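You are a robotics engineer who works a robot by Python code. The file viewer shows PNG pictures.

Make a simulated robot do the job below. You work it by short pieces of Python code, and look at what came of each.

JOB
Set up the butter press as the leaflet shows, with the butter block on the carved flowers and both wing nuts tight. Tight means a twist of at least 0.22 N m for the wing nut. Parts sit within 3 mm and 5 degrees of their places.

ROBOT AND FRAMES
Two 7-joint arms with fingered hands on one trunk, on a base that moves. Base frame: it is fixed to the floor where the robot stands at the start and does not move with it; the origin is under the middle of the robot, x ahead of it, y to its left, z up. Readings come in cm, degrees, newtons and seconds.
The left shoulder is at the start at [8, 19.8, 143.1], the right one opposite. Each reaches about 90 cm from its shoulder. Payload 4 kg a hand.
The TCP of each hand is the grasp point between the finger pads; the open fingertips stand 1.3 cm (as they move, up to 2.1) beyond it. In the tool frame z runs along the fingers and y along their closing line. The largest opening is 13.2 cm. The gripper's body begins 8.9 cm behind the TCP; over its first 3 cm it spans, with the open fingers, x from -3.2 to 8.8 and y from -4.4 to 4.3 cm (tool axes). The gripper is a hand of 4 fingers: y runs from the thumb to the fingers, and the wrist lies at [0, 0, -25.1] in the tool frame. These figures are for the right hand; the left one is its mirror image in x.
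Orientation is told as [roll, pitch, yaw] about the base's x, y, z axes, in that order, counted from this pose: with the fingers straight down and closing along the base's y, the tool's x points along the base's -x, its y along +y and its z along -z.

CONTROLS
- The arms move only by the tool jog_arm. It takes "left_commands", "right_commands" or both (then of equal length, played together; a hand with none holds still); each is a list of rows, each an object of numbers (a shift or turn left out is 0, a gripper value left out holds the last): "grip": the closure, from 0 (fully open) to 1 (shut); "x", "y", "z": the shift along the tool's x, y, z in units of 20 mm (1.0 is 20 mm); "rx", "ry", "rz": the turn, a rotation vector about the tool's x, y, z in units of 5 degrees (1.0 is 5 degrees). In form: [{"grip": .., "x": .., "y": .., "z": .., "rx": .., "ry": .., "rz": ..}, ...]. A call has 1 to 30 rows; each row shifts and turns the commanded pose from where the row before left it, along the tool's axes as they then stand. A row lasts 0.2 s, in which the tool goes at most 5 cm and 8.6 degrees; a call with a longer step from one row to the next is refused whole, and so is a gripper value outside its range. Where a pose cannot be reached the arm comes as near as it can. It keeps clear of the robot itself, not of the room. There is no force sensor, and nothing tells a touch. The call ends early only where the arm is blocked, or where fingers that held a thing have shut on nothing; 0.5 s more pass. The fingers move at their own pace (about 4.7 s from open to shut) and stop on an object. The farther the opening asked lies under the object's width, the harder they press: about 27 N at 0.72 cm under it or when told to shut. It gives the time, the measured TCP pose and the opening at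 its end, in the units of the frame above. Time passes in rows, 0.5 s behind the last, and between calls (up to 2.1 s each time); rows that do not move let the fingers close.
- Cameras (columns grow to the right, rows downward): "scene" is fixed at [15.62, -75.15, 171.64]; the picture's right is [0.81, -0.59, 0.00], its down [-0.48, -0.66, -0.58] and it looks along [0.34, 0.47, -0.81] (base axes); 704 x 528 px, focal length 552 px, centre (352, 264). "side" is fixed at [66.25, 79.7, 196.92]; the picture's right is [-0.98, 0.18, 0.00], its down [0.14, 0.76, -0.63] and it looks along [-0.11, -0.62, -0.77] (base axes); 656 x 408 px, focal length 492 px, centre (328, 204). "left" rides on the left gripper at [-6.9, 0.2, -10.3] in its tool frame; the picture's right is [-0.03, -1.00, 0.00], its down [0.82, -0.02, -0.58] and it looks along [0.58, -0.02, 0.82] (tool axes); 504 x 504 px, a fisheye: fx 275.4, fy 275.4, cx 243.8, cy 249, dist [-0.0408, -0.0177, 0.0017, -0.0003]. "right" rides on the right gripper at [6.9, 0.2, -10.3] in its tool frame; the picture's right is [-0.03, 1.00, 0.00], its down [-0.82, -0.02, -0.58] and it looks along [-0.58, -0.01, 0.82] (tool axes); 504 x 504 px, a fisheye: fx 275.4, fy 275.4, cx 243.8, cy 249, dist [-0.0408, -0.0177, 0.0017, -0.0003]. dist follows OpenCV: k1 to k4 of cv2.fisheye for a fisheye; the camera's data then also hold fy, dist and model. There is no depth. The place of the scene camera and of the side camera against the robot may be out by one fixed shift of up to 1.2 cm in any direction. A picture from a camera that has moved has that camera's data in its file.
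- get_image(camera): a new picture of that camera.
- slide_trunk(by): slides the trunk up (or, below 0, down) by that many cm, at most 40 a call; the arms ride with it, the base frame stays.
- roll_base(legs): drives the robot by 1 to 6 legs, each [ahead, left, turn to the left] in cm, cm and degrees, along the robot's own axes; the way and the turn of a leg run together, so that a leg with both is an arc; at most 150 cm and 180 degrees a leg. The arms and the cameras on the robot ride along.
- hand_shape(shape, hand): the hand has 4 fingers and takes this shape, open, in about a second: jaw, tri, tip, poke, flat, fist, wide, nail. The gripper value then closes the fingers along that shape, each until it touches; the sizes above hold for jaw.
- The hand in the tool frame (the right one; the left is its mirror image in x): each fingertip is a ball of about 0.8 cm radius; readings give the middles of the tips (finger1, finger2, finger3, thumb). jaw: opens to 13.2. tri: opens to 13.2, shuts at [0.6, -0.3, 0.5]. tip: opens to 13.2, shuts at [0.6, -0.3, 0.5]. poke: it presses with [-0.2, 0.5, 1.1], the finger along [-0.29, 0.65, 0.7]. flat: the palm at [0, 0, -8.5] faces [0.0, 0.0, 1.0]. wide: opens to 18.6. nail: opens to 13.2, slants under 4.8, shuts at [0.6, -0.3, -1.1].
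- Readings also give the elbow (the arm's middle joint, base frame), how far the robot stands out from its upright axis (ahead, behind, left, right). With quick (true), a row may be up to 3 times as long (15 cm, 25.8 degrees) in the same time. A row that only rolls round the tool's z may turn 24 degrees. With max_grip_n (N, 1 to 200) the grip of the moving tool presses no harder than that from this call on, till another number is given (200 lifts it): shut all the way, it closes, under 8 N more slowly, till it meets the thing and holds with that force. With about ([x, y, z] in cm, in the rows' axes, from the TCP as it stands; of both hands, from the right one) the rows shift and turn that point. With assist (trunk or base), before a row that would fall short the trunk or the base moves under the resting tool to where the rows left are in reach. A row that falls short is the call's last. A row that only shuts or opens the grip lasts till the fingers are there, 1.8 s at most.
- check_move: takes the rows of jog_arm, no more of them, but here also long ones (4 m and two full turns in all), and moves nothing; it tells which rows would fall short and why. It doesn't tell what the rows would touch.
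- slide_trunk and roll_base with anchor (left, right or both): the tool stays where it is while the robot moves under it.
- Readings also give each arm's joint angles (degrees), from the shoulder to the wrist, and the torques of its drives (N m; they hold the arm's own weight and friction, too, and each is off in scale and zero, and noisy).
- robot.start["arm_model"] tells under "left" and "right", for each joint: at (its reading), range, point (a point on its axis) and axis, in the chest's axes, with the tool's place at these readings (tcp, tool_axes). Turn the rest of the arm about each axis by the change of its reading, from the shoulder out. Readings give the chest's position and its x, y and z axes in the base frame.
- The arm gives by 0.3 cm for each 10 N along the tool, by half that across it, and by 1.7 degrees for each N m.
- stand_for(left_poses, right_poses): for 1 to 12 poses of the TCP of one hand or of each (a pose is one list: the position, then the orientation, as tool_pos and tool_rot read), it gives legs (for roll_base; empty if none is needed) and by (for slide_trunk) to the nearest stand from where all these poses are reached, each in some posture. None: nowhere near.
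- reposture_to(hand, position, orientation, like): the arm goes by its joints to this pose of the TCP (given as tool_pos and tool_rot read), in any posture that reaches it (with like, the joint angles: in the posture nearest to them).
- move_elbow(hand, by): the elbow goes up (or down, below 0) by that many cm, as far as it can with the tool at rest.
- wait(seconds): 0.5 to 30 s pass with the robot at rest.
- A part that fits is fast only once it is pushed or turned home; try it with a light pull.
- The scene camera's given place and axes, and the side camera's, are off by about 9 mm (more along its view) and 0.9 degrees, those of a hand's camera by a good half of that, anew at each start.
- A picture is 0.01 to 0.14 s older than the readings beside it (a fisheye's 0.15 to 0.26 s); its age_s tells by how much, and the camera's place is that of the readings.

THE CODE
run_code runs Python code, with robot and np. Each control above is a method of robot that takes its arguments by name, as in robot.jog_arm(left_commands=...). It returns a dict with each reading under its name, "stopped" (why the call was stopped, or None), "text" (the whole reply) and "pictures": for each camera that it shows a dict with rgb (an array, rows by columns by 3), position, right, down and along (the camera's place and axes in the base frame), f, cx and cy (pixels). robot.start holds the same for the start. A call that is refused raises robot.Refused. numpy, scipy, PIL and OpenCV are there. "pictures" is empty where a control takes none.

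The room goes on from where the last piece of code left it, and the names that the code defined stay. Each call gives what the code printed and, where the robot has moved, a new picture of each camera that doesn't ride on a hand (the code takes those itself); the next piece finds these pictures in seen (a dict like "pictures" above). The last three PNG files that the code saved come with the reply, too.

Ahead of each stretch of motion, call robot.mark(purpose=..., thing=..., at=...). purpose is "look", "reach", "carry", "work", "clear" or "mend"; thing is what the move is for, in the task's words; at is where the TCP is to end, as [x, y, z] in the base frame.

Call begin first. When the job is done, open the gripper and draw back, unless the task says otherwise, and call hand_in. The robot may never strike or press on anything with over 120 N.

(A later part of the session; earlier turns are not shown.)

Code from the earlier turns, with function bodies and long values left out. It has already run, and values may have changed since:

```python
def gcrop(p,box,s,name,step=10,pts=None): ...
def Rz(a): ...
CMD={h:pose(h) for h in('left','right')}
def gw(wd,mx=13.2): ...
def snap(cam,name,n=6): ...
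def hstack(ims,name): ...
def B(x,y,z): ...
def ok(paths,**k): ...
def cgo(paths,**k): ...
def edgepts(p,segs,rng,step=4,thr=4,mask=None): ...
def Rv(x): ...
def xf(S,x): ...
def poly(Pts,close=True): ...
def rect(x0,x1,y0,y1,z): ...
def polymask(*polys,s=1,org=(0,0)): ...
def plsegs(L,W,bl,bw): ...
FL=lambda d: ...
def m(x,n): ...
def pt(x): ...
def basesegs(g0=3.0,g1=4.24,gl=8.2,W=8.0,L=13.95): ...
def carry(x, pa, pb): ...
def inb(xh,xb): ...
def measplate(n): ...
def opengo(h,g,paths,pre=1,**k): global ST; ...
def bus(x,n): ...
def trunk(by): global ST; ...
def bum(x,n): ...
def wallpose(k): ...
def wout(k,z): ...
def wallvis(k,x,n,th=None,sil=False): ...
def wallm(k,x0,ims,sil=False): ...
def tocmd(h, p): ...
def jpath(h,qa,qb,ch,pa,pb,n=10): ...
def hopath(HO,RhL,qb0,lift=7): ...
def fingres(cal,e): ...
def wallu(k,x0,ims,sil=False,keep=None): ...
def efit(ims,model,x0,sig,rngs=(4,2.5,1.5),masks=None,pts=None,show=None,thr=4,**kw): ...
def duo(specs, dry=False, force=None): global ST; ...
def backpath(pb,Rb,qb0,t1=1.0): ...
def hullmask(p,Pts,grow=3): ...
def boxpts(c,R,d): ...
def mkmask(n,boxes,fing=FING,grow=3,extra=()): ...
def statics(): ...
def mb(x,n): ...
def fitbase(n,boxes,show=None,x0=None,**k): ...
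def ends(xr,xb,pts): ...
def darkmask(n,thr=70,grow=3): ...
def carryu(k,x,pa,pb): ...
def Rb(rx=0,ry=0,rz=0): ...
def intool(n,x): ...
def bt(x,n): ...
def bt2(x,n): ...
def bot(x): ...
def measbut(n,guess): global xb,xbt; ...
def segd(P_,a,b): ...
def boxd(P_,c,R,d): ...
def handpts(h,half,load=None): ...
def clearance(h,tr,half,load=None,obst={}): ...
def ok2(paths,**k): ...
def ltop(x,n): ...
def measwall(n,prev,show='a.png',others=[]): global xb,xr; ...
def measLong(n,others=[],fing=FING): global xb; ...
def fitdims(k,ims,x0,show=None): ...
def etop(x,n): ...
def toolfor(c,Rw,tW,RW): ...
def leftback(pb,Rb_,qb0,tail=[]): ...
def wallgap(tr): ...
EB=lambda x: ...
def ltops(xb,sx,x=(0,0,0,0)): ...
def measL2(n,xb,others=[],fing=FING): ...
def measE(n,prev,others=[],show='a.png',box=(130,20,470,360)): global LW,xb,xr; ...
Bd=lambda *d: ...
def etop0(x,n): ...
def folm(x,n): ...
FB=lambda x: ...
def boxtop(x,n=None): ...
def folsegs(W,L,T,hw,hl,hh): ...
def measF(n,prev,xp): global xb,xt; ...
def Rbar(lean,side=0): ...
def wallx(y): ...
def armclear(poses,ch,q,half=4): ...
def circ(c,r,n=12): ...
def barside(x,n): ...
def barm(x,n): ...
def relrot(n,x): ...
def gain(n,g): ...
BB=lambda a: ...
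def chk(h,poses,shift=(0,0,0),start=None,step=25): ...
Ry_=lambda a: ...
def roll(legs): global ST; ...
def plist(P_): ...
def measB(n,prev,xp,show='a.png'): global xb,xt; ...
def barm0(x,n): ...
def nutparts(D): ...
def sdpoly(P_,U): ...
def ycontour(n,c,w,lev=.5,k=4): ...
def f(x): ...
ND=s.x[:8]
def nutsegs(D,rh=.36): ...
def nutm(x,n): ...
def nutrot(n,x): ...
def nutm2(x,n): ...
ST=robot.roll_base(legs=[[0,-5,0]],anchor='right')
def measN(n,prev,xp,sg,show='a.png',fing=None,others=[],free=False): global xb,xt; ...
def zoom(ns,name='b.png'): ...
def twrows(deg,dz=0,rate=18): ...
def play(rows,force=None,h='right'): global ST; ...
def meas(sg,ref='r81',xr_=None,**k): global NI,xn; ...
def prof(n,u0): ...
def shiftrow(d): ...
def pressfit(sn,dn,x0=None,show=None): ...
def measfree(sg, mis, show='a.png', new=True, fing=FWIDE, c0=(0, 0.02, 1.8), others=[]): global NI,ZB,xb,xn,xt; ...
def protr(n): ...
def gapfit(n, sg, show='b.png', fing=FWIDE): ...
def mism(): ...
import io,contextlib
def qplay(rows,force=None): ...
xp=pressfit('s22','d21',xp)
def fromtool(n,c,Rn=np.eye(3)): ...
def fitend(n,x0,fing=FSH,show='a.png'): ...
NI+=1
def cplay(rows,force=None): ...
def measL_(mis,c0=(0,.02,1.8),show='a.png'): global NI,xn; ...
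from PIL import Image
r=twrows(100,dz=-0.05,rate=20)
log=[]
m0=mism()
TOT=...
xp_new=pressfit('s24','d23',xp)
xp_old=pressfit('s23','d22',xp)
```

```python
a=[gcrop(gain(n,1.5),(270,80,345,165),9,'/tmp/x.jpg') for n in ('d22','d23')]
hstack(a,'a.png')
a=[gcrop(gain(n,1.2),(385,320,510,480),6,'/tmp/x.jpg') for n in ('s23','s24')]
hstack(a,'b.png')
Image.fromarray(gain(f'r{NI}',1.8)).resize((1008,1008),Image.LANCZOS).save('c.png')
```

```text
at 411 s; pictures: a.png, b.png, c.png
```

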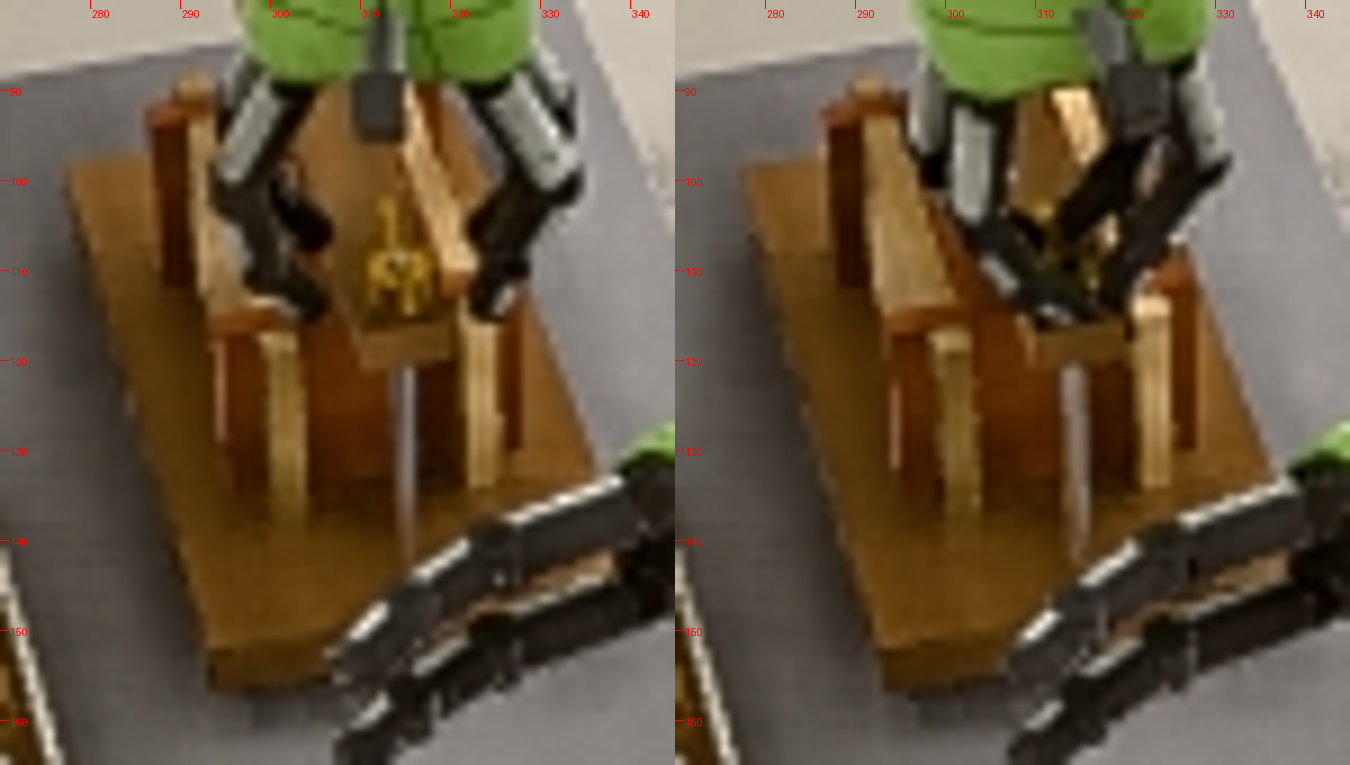

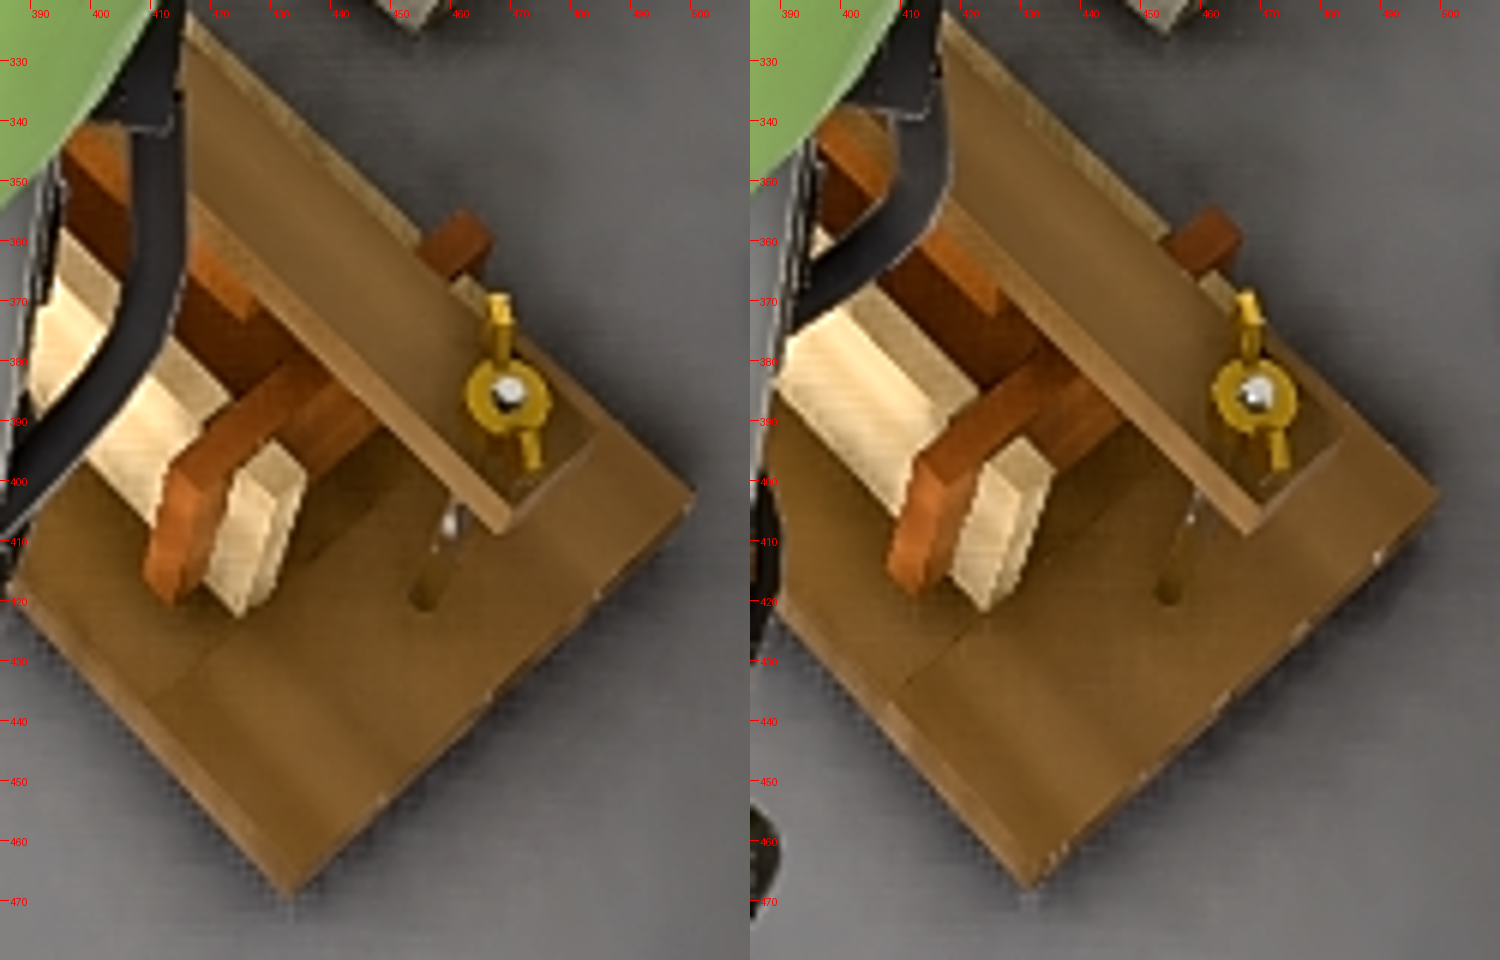

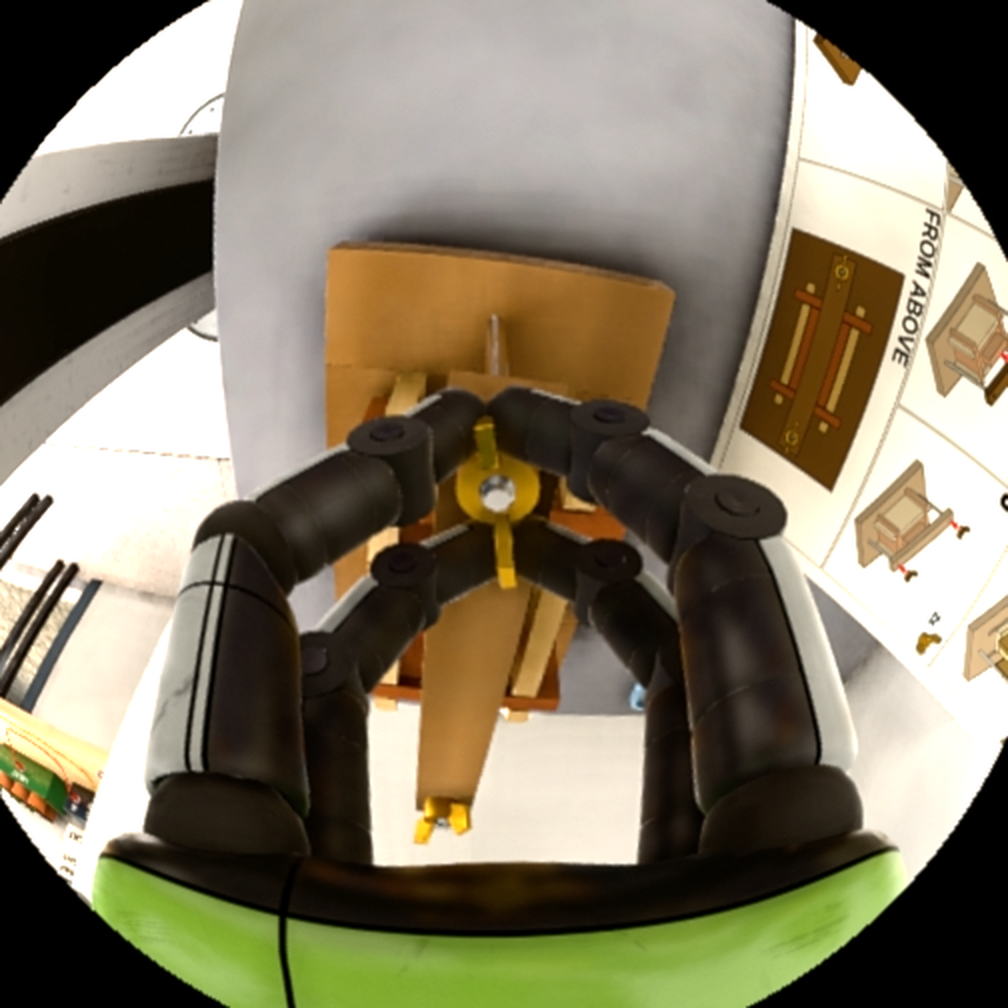

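```python
tq=cplay(twrows(16,dz=0.4,rate=8)); TOT+=16
snap('scene','s25',8); snap('side','d24',8)
xp_new=pressfit('s25','d24',xp)
pr=measL_(mism(),c0=(0,0,1.5))
print(CMD['right'][0], ST['right_tool_pos'],ST['right_tool_rot'],ST['right_fingertips'])
```

```text
yaw -95.9 lag 0.1 J7 160.8 tq [1.99, 6.58, 10.82, 6.59, -0.46, -0.01, 0.24] mis 5.9 w 0.31 z 96.78 t 411.4
   allow [[10.0, -360.0]] q [-43.0, -11.0, 25.4, 102.2, 112.0, 157.6, 160.8]
fit [49.335, -48.0, 2.801] n {'d24': 36, 's25': 29} medres 0.24 sd [0.03 0.02 0.15]
nut in tool [ 0.09 -0.04  1.4 ] mis 6.3 protrusion 0.422
[ 48.21 -36.81  96.78] [48.6, -36.65, 96.78] [0.0, 0.3, -95.9] [[1.78, 0.39, 0.43], [-1.84, 0.84, 0.51], [-1.84, -0.5, 0.37], [1.78, -0.8, 0.45]]
at 411 s; pictures: scene, side, a.png
```

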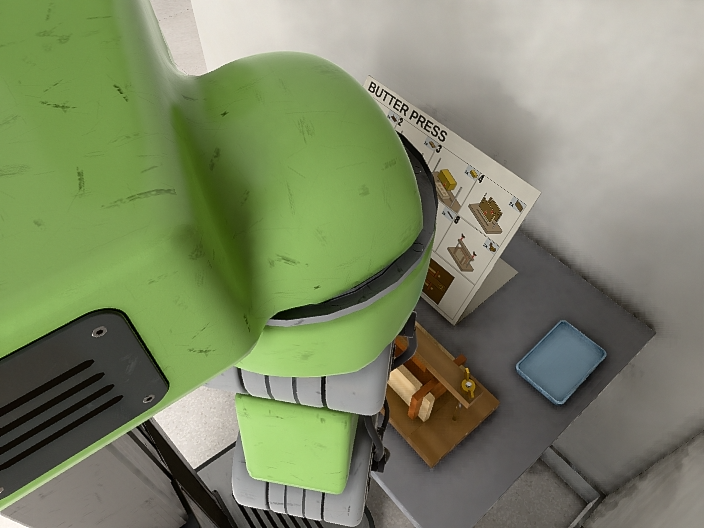

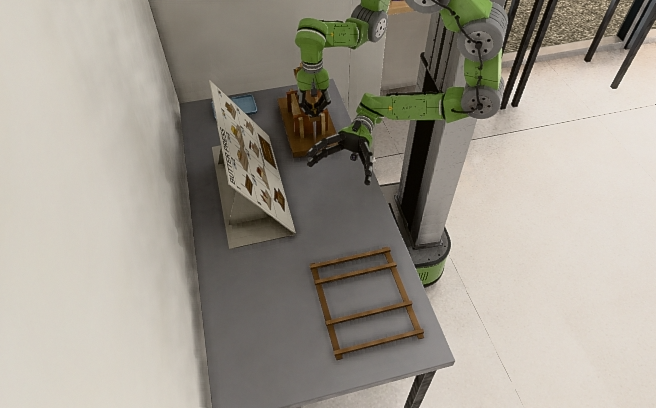

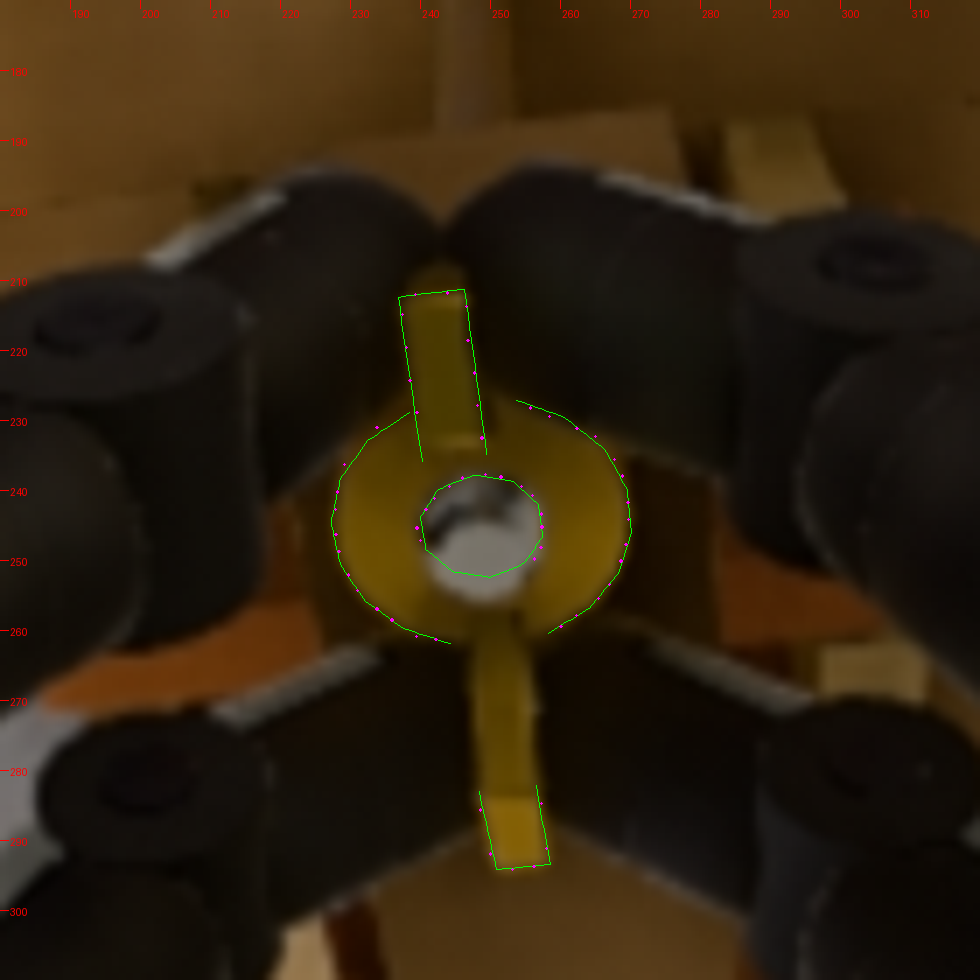

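```python
tq=cplay([{'grip':gw(4.3)}]+twrows(-186,dz=-0.3,rate=23.5))
print(ST['right_tool_pos'],ST['right_tool_rot'])
snap('scene','s26',8); snap('side','d25',8)
xp_new=pressfit('s26','d25',xp)
c=measfree(1,0,c0=(0,0,1.8))
print(c)
Image.fromarray(gain(f'r{NI}',1.8)).resize((1008,1008),Image.LANCZOS).save('c.png')
```

```text
yaw 89.9 lag -0.1 J7 -9.0 tq [-0.07, 4.68, 11.03, 5.62, -0.05, 0.11, 0.23] mis 0.5 w 4.21 z 97.12 t 414.8
   allow [[200.0, -170.0]] q [-43.3, -30.8, 62.7, 75.8, 127.6, 137.9, -9.0]
[48.36, -36.93, 97.12] [0.2, 0.0, 89.9]
fit [49.277, -48.0, 3.051] n {'d25': 39, 's26': 28} medres 0.26 sd [0.03 0.02 0.15]
fit [48.57, -36.86, 95.269, 0.089, -0.022, -88.519] n {'r110': 60} medres 0.17 sd [0.01 0.03 0.05 0.22 0.24 0.28]
box (180, 170, 320, 310) s 7
fit [49.514, -47.713, 82.744, 0.048, 0.004, 5.067] n {'r110': 89} medres 0.09 sd [0.01 0.02 0.02 0.09 0.1  0.05]
fit [49.546, -47.66, 82.745, 0.075, -0.003, 5.164] n {'r110': 123} medres 0.15 sd [0.01 0.01 0.02 0.08 0.08 0.05]
nut in tool [-0.06 -0.05  1.91] [ 0.21 -0.02 -1.54] vs rod [ 0.02 -0.1  12.52] | by ray: bottom z 12.377 in tool [-0.16 -0.03  2.05]
[-0.11 -0.04  1.98]
at 415 s; pictures: scene, side, a.png, c.png
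```

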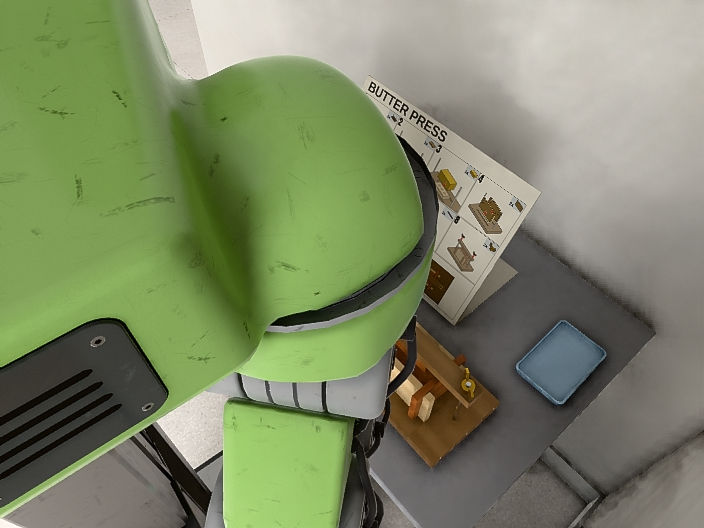

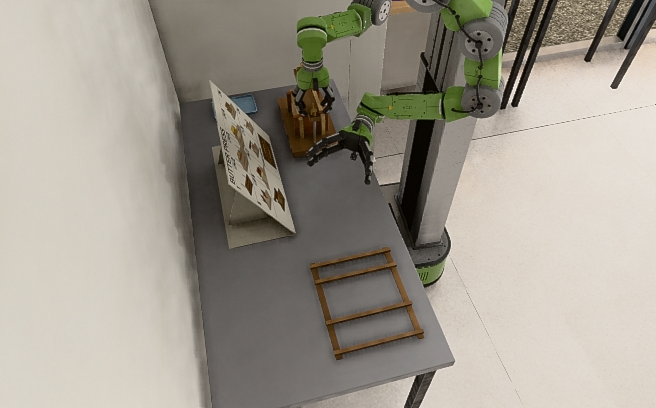

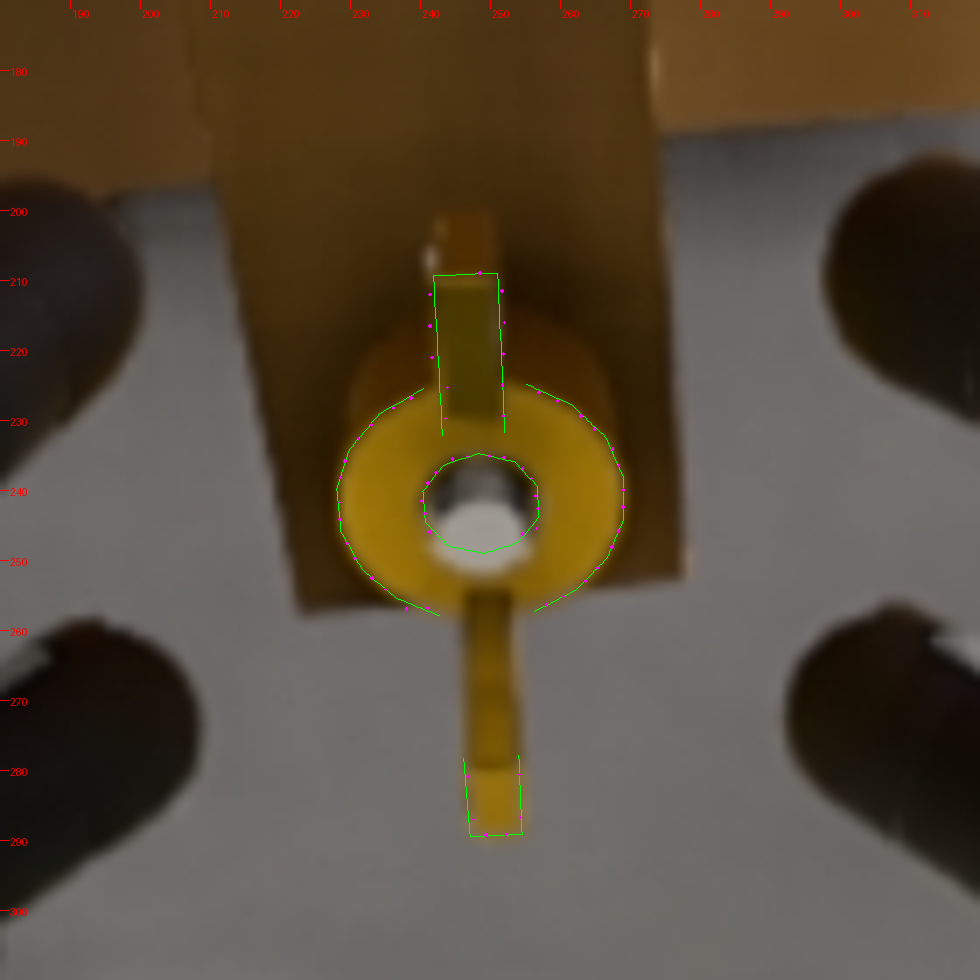

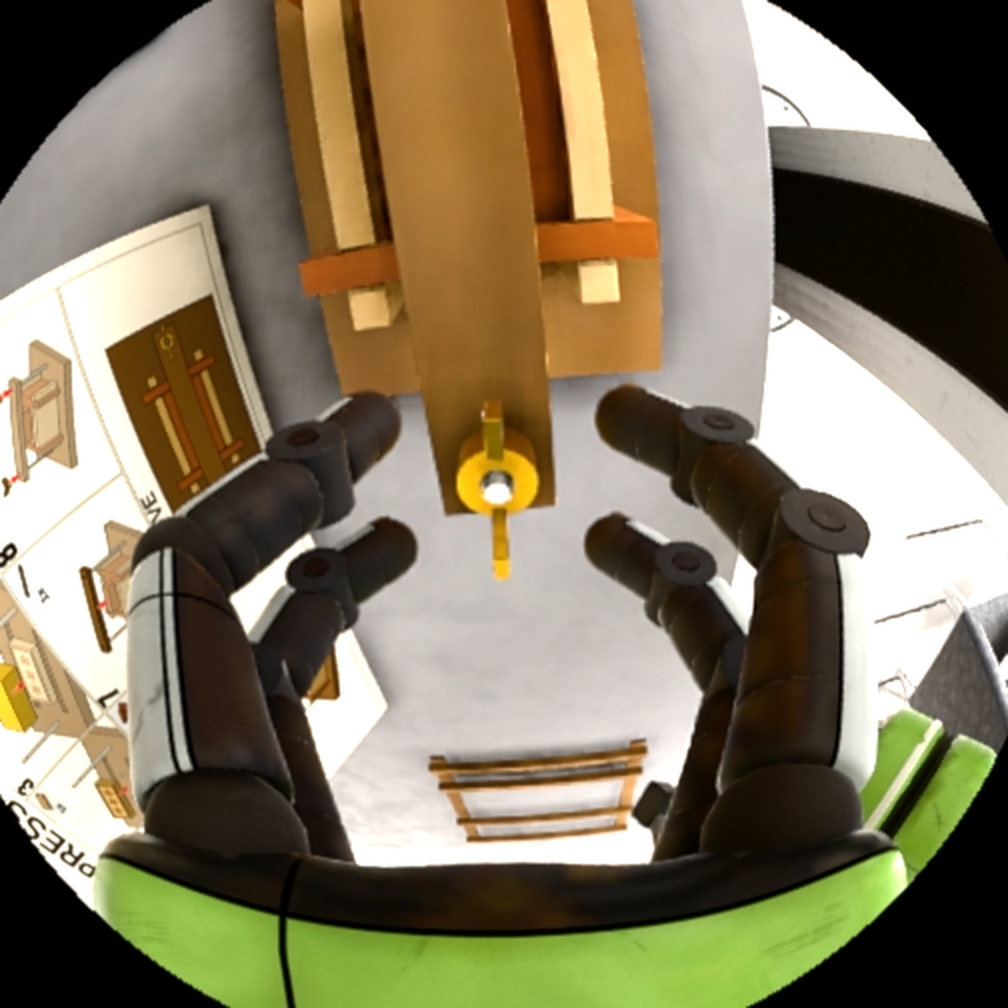

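```python
tq=cplay([{'grip':1.0,'x':-0.03,'z':0.08},{'grip':1.0}]+twrows(20,dz=0.15,rate=10),force=25); TOT+=20
log=[(TOT,tq,mism())]
m0=mism()
for i in range(5):
    if tq>0.36 or abs(mism()-m0)>3: break
    tq=qplay(twrows(32,dz=0.012,rate=16)); TOT+=32
    log.append((TOT,tq,mism()))
print(log,[ST[k] for k in ST if 'allow' in k])
pr=measL_(mism(),c0=(0,0,1.6))
snap('scene','s27',8); snap('side','d26',8)
xp_new=pressfit('s27','d26',xp_new)
print(CMD['right'][0], ST['right_tool_pos'],ST['right_tool_rot'],ST['right_fingertips'])
```

```text
yaw 69.8 lag -0.2 J7 9.9 tq [0.59, 4.32, 10.8, 4.76, -0.01, 0.25, 0.26] mis 2.8 w 1.01 z 96.9 t 416.1
   allow [[180.0, -190.0]] q [-43.1, -28.7, 58.2, 79.0, 126.7, 139.3, 9.9]
yaw 38.0 lag -0.0 J7 40.3 tq [-0.01, 6.56, 12.21, 6.17, 0.24, -0.14, 0.35] mis 25.3 w 0.88 z 96.85 t 417.0
[(1436, 0.26, np.float64(2.8466169158161065)), (1468, 0.35, np.float64(25.28491161747307))] [[150.0, -220.0]]
nut in tool [-0.15  0.05  1.55] mis 29.8 protrusion 0.426
fit [49.302, -47.993, 2.928] n {'d26': 38, 's27': 29} medres 0.24 sd [0.03 0.02 0.15]
[ 48.21 -36.75  96.76] [48.33, -37.05, 96.85] [0.1, 0.1, 38.0] [[1.75, -0.2, 0.0], [-1.77, 1.69, 0.54], [-1.86, 0.01, 0.2], [1.85, -1.52, 0.54]]
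at 417 s; pictures: scene, side, a.png
```

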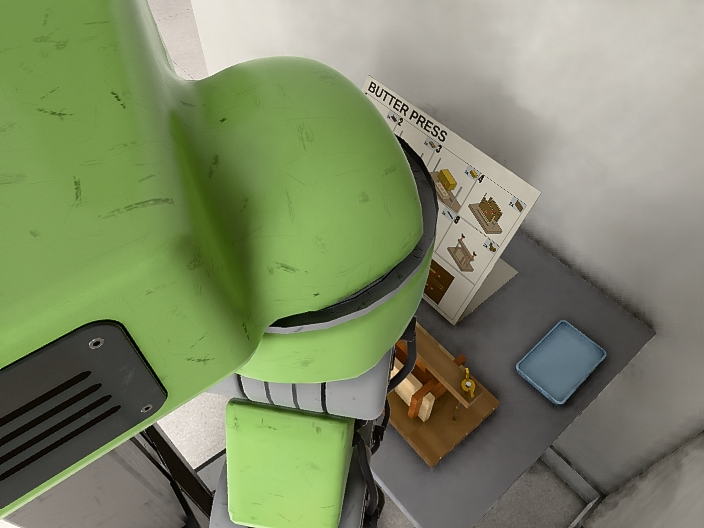

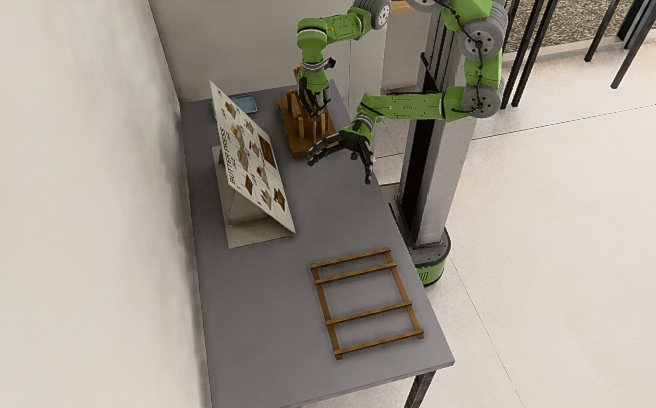

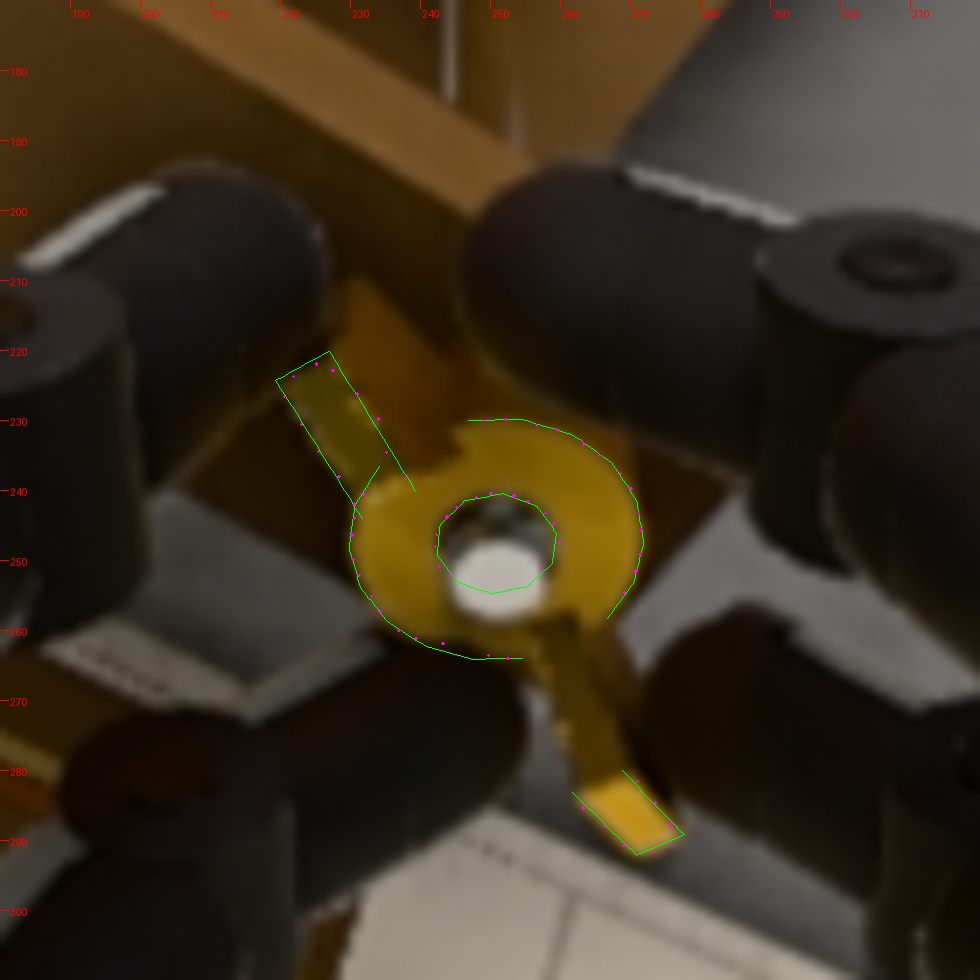

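```python
print(ND)
for i in range(3):
    r=robot.get_image(camera='right'); print([k for k in r if 'torq' in k], r.get('right_joint torques'), r.get('t'))
print(r['text'][:600])
Image.fromarray(gain(f'r{NI}',2.2)).crop((130,130,370,370)).resize((1200,1200),Image.LANCZOS).save('c.png')
```

```text
[ 1.01  1.13  1.58  1.36  0.5   0.85 13.75  0.38]
[] None None
[] None None
[] None None
taken
at 417 s; pictures: c.png
```

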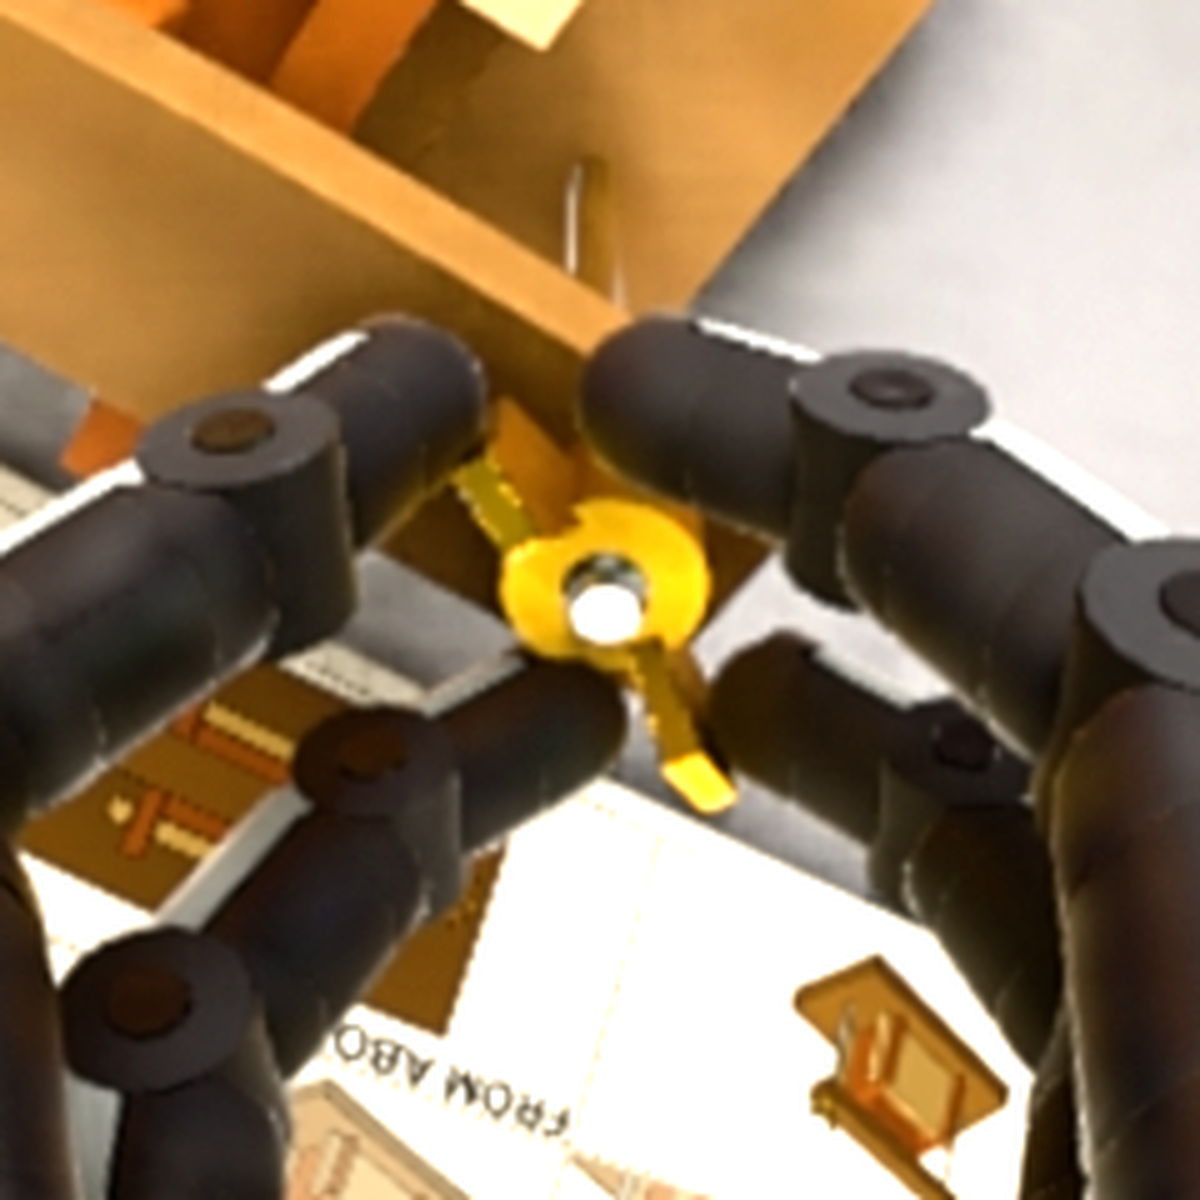

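```python
ST=robot.wait(seconds=0.5)
print(ST['t'],ST['right_joint torques'],ST['right_fingertips'],ST['right_gripper_width'],ST['right_tool_pos'],ST['right_tool_rot'],mism())
pr=measL_(mism(),c0=(0,0,1.6))
Image.fromarray(gain(f'r{NI}',2.2)).crop((130,130,370,370)).resize((1200,1200),Image.LANCZOS).save('c.png')
```

```text
417.5 [-0.04, 7.16, 12.77, 6.72, 0.14, -0.14, 0.38] [[1.79, -0.28, 0.03], [-1.77, 1.69, 0.54], [-1.78, 0.25, 0.25], [1.98, -1.12, 0.25]] 0.84 [48.31, -37.05, 96.82] [0.2, 0.0, 38.0] 24.765102765936525
nut in tool [ 0.05 -0.    1.65] mis 24.1 protrusion 0.733
at 417 s; pictures: scene, side, a.png, c.png
```

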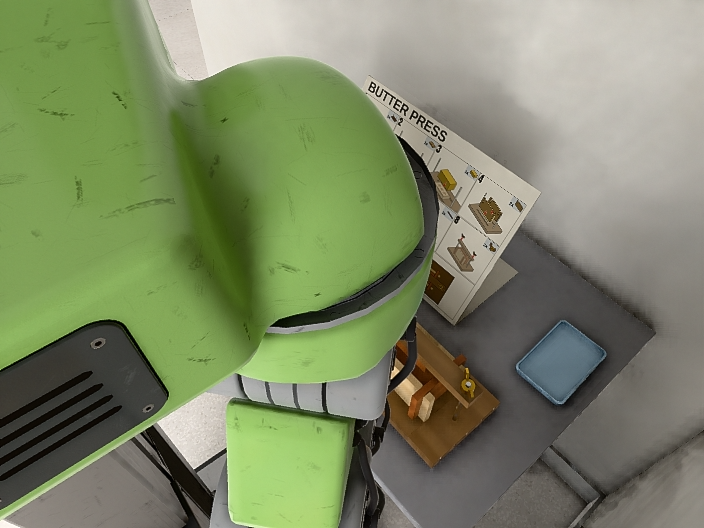

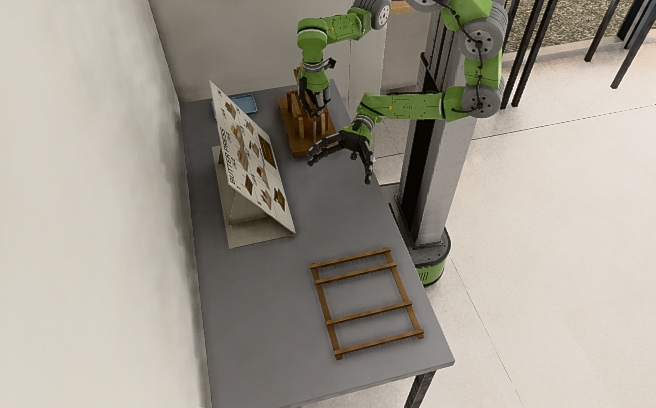

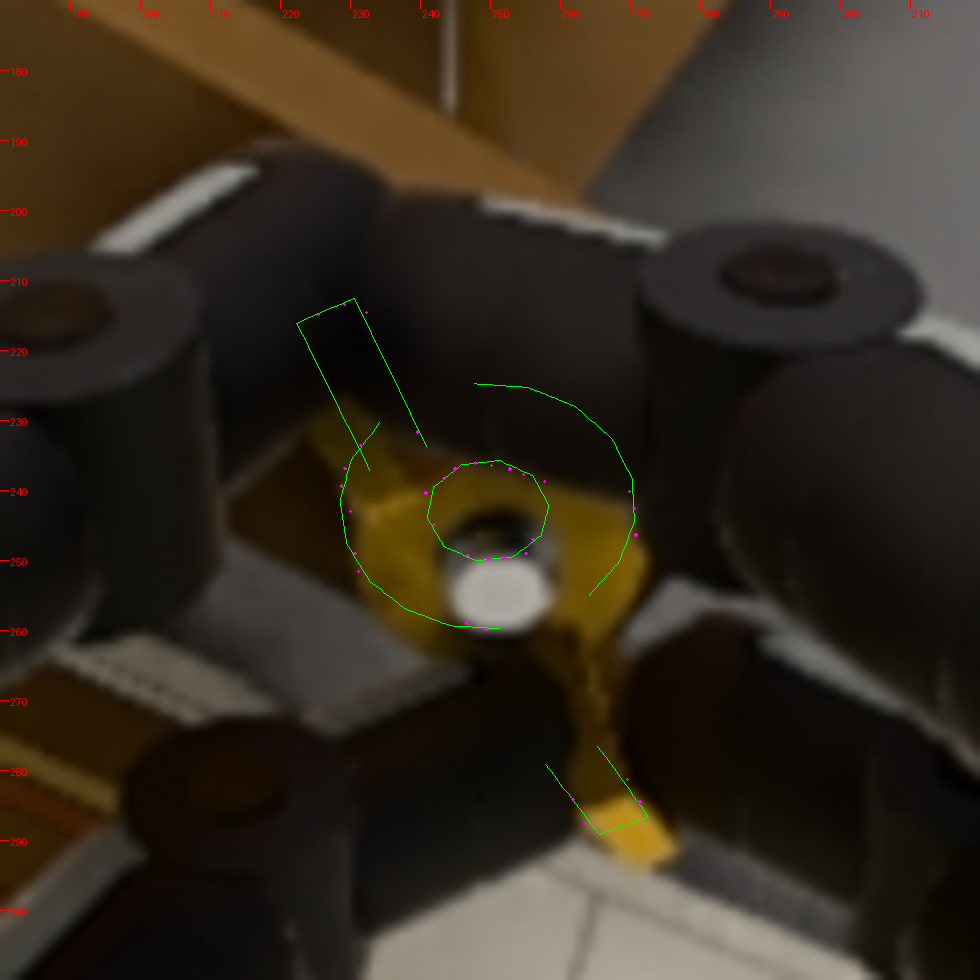

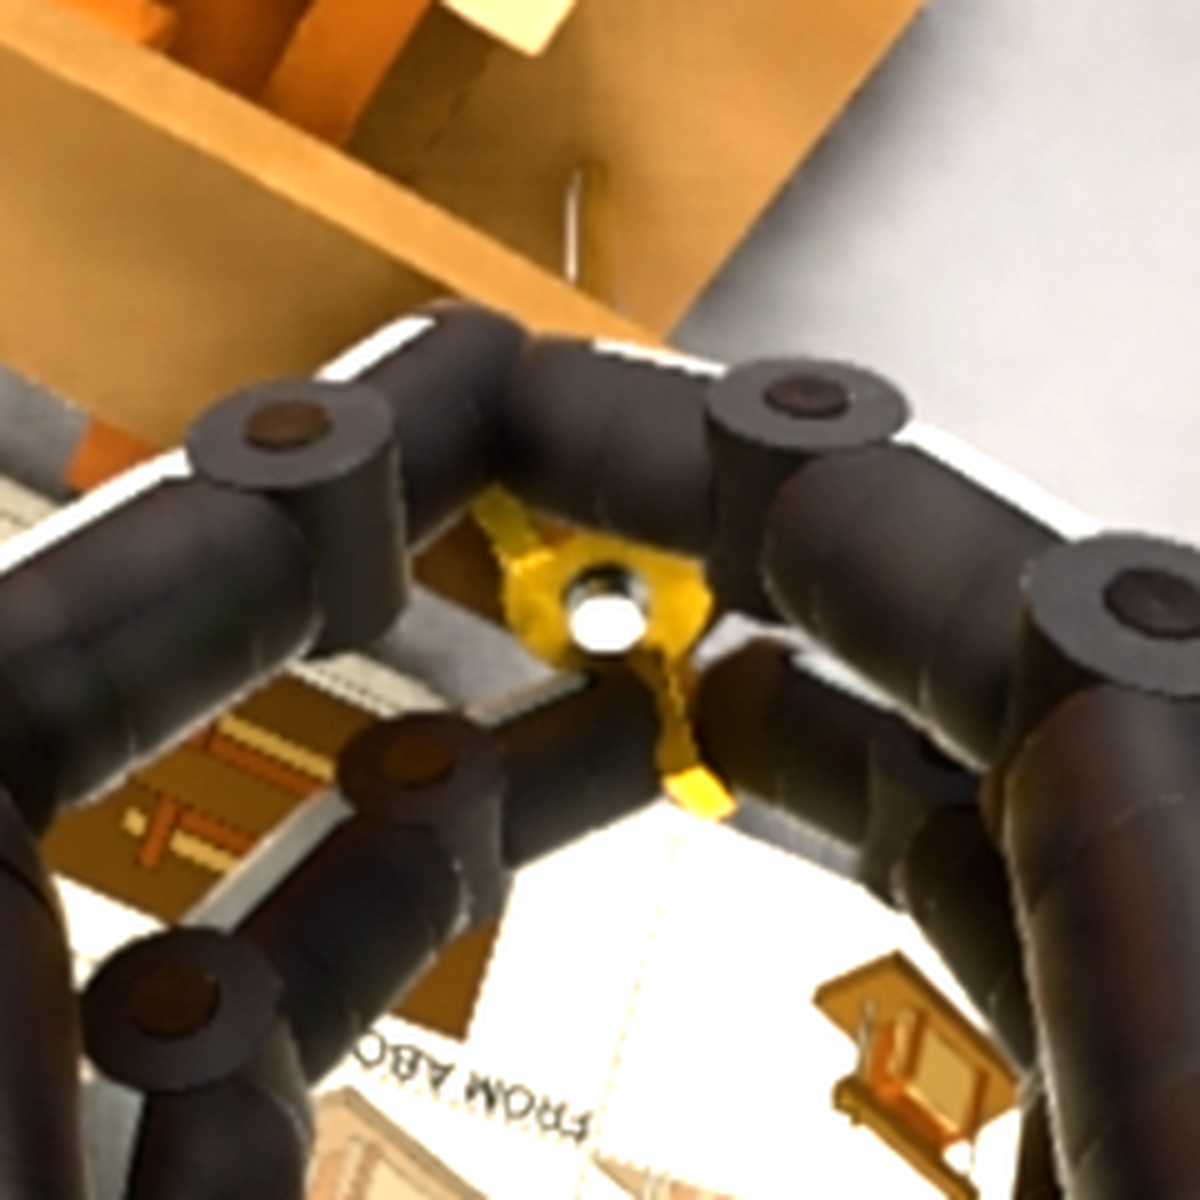

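```python
for W in nutparts(ND)[1:]: print(np.round(W,2))
with contextlib.redirect_stdout(io.StringIO()):
    xn=efit(['r111'],nutm2,fromtool('r111',(-0.15,0.05,1.55),Rz(-29.8)),[.2,.2,.2,.3,.3,4],rngs=(2,1.5),thr=2)
print(xn, intool('r111',xn), nutrot('r111',xn))
```

```text
[[ 0.89 -0.19  0.65]
 [ 1.86 -0.19  0.41]
 [ 2.26 -0.19  2.07]
 [ 1.3  -0.19  2.31]
 [ 0.89  0.19  0.65]
 [ 1.86  0.19  0.41]
 [ 2.26  0.19  2.07]
 [ 1.3   0.19  2.31]]
[[-0.89 -0.19  0.65]
 [-1.86 -0.19  0.41]
 [-2.26 -0.19  2.07]
 [-1.3  -0.19  2.31]
 [-0.89  0.19  0.65]
 [-1.86  0.19  0.41]
 [-2.26  0.19  2.07]
 [-1.3   0.19  2.31]]
[ 48.54 -36.77  95.26   0.24   0.18  67.84] (array([-0.16,  0.05,  1.55]), array([[-0.87,  0.5 , -0.  ],
       [ 0.5 ,  0.87, -0.  ],
       [ 0.  , -0.  , -1.  ]])) [ -0.07   0.11 -29.9 ]
at 417 s; pictures: none, as the robot has not moved
```

```python
def abrows(deg,a=(1.8,0,0),rate=6,dz=0):
    n=max(1,int(np.ceil(abs(deg)/rate))); d=deg/n; a=np.array(a,float); t=a-Rz(d)@a
    return [{'x':float(t[0]/2),'y':float(t[1]/2),'z':float(dz/n/2),'rz':float(d/5)} for _ in range(n)]
def moverows(nut_now,nut_goal,deg,n):
    # rows that take the tool so that a point now at nut_now (tool frame) ends at nut_goal, turning deg on the way
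    nut_now=np.array(nut_now,float); nut_goal=np.array(nut_goal,float); rows=[]
    s=np.linspace(0,1,n+1); s=0.5*s+0.5*(3*s**2-2*s**3)
    for i in range(n):
        a=nut_now+(nut_goal-nut_now)*s[i]; b=nut_now+(nut_goal-nut_now)*s[i+1]; d=deg*(s[i+1]-s[i]); t=a-Rz(d)@b
        rows.append({'x':float(t[0]/2),'y':float(t[1]/2),'z':float(t[2]/2),'rz':float(d/5)})
    return rows
mv=moverows((-0.15,0.04,1.55),(1.8,0,1.8),10,4)
print(robot.check_move(right_commands=mv+abrows(70))['text'])
p_,R_=CMD['right']
robot.mark(purpose='work',thing='wing nut',at=[50.0,-36.1,97.1])
tq=cplay([{'grip':gw(3.5)}]+mv)
print(ST['right_tool_pos'],ST['right_fingertips'])
def measP(mis,c0=(1.8,0,1.8),show='a.png',new=True):
    global NI,xn
    if new: NI+=1; snap('right',f'r{NI}',8)
    n=f'r{NI}'
    xn=efit([n],nutm2,fromtool(n,c0,Rz(-mis)),[.2,.2,.2,.3,.3,4],rngs=(4,3,2,1.5),thr=2,show=show,box=(180,130,320,290))
    print('nut in tool',intool(n,xn)[0],'mis',-nutrot(n,xn)[2].round(1),'wing yaw',round(ST['right_tool_rot'][2]-nutrot(n,xn)[2],1))
    return intool(n,xn)[0],-nutrot(n,xn)[2]
c,m=measP(40)
```

```text
every row is in reach
right fingertips at the last pose, as now bent (base frame): [[48.4, -37.0, 97.1], [52.4, -37.9, 96.6], [51.4, -39.0, 96.9], [47.7, -37.4, 96.8]]
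yaw 27.6 lag -0.4 J7 48.8 tq [0.8, 6.59, 10.78, 5.31, -0.04, 0.16, 0.19] mis 0.3 w 3.58 z 97.16 t 419.4
   allow [[140.0, -230.0]] q [-42.4, -21.4, 52.0, 79.8, 124.3, 142.7, 48.8]
[50.21, -36.0, 97.16] [[1.79, 2.55, 0.49], [-1.83, 2.55, 0.48], [-1.76, -2.58, 0.54], [1.79, -2.62, 0.49]]
fit [48.938, -36.602, 95.271, -0.067, -0.077, 64.92] n {'r113': 64} medres 0.18 sd [0.02 0.01 0.04 0.21 0.24 0.21]
box (180, 130, 320, 290) s 6
nut in tool [1.63 0.04 1.8 ] mis 37.1 wing yaw 64.7
at 419 s; pictures: scene, side, a.png
```

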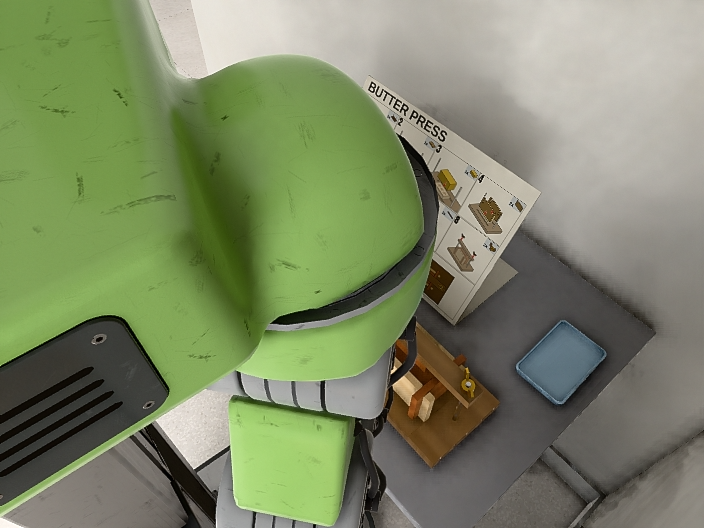

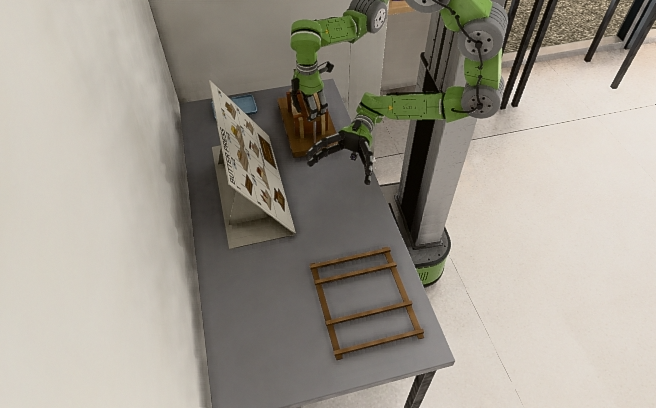

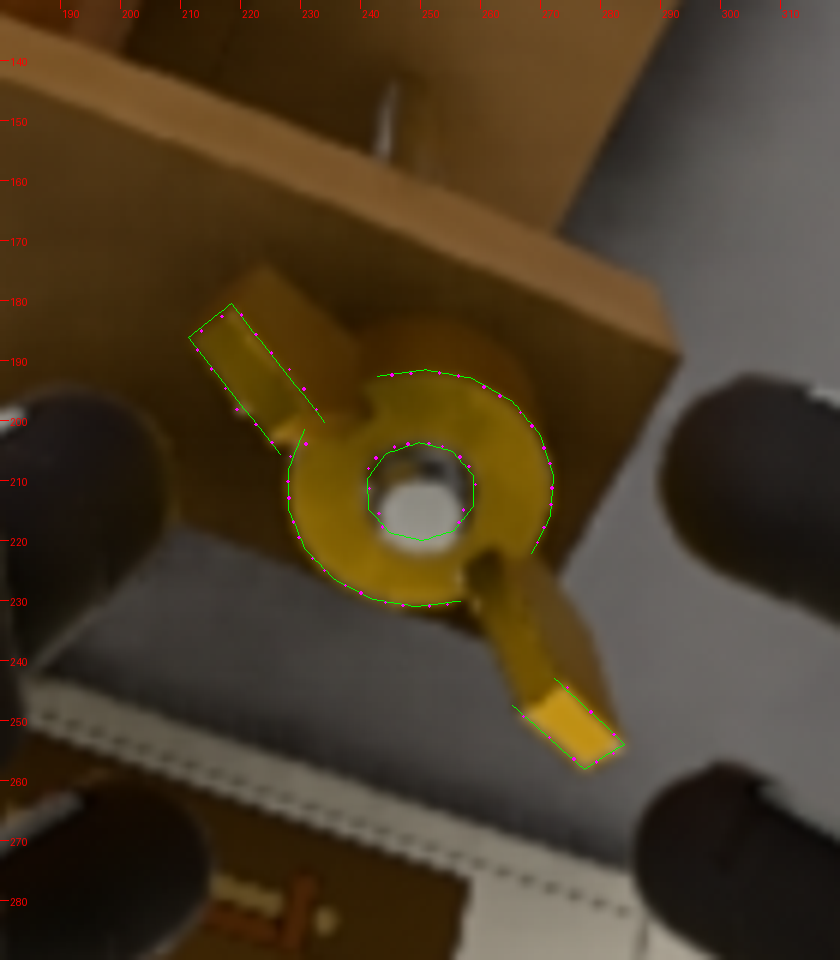

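```python
robot.mark(purpose='work',thing='wing nut',at=[50.4,-37.0,97.1])
mv=moverows((1.7,0.04,1.8),(1.8,0,1.75),6,3)
for r in mv: r['grip']=gw(2.0)
tq=cplay(mv+abrows(22,rate=5.5))
print(ST['right_tool_pos'],ST['right_fingertips'])
c,m=measP(62)
snap('scene','s28',8); snap('side','d27',8)
xp_new=pressfit('s28','d27',xp_new)
```

```text
yaw -0.2 lag -0.2 J7 72.8 tq [0.53, 6.5, 11.53, 5.54, -0.27, -0.04, 0.37] mis -0.2 w 2.08 z 97.11 t 421.3
   allow [[110.0, -260.0]] q [-41.2, -19.4, 47.1, 84.1, 121.5, 146.2, 72.8]
[50.44, -36.66, 97.11] [[1.86, 1.87, 0.57], [-1.83, 1.83, 0.56], [-1.83, -1.85, 0.51], [1.73, -1.87, 0.45]]
fit [48.562, -36.772, 95.163, 0.219, 0.138, 65.363] n {'r114': 61} medres 0.24 sd [0.02 0.01 0.04 0.22 0.24 0.28]
box (180, 130, 320, 290) s 6
nut in tool [ 1.9  -0.12  1.86] mis 65.5 wing yaw 65.3
fit [49.312, -47.99, 2.888] n {'d27': 34, 's28': 29} medres 0.24 sd [0.03 0.02 0.15]
at 421 s; pictures: scene, side, a.png
```

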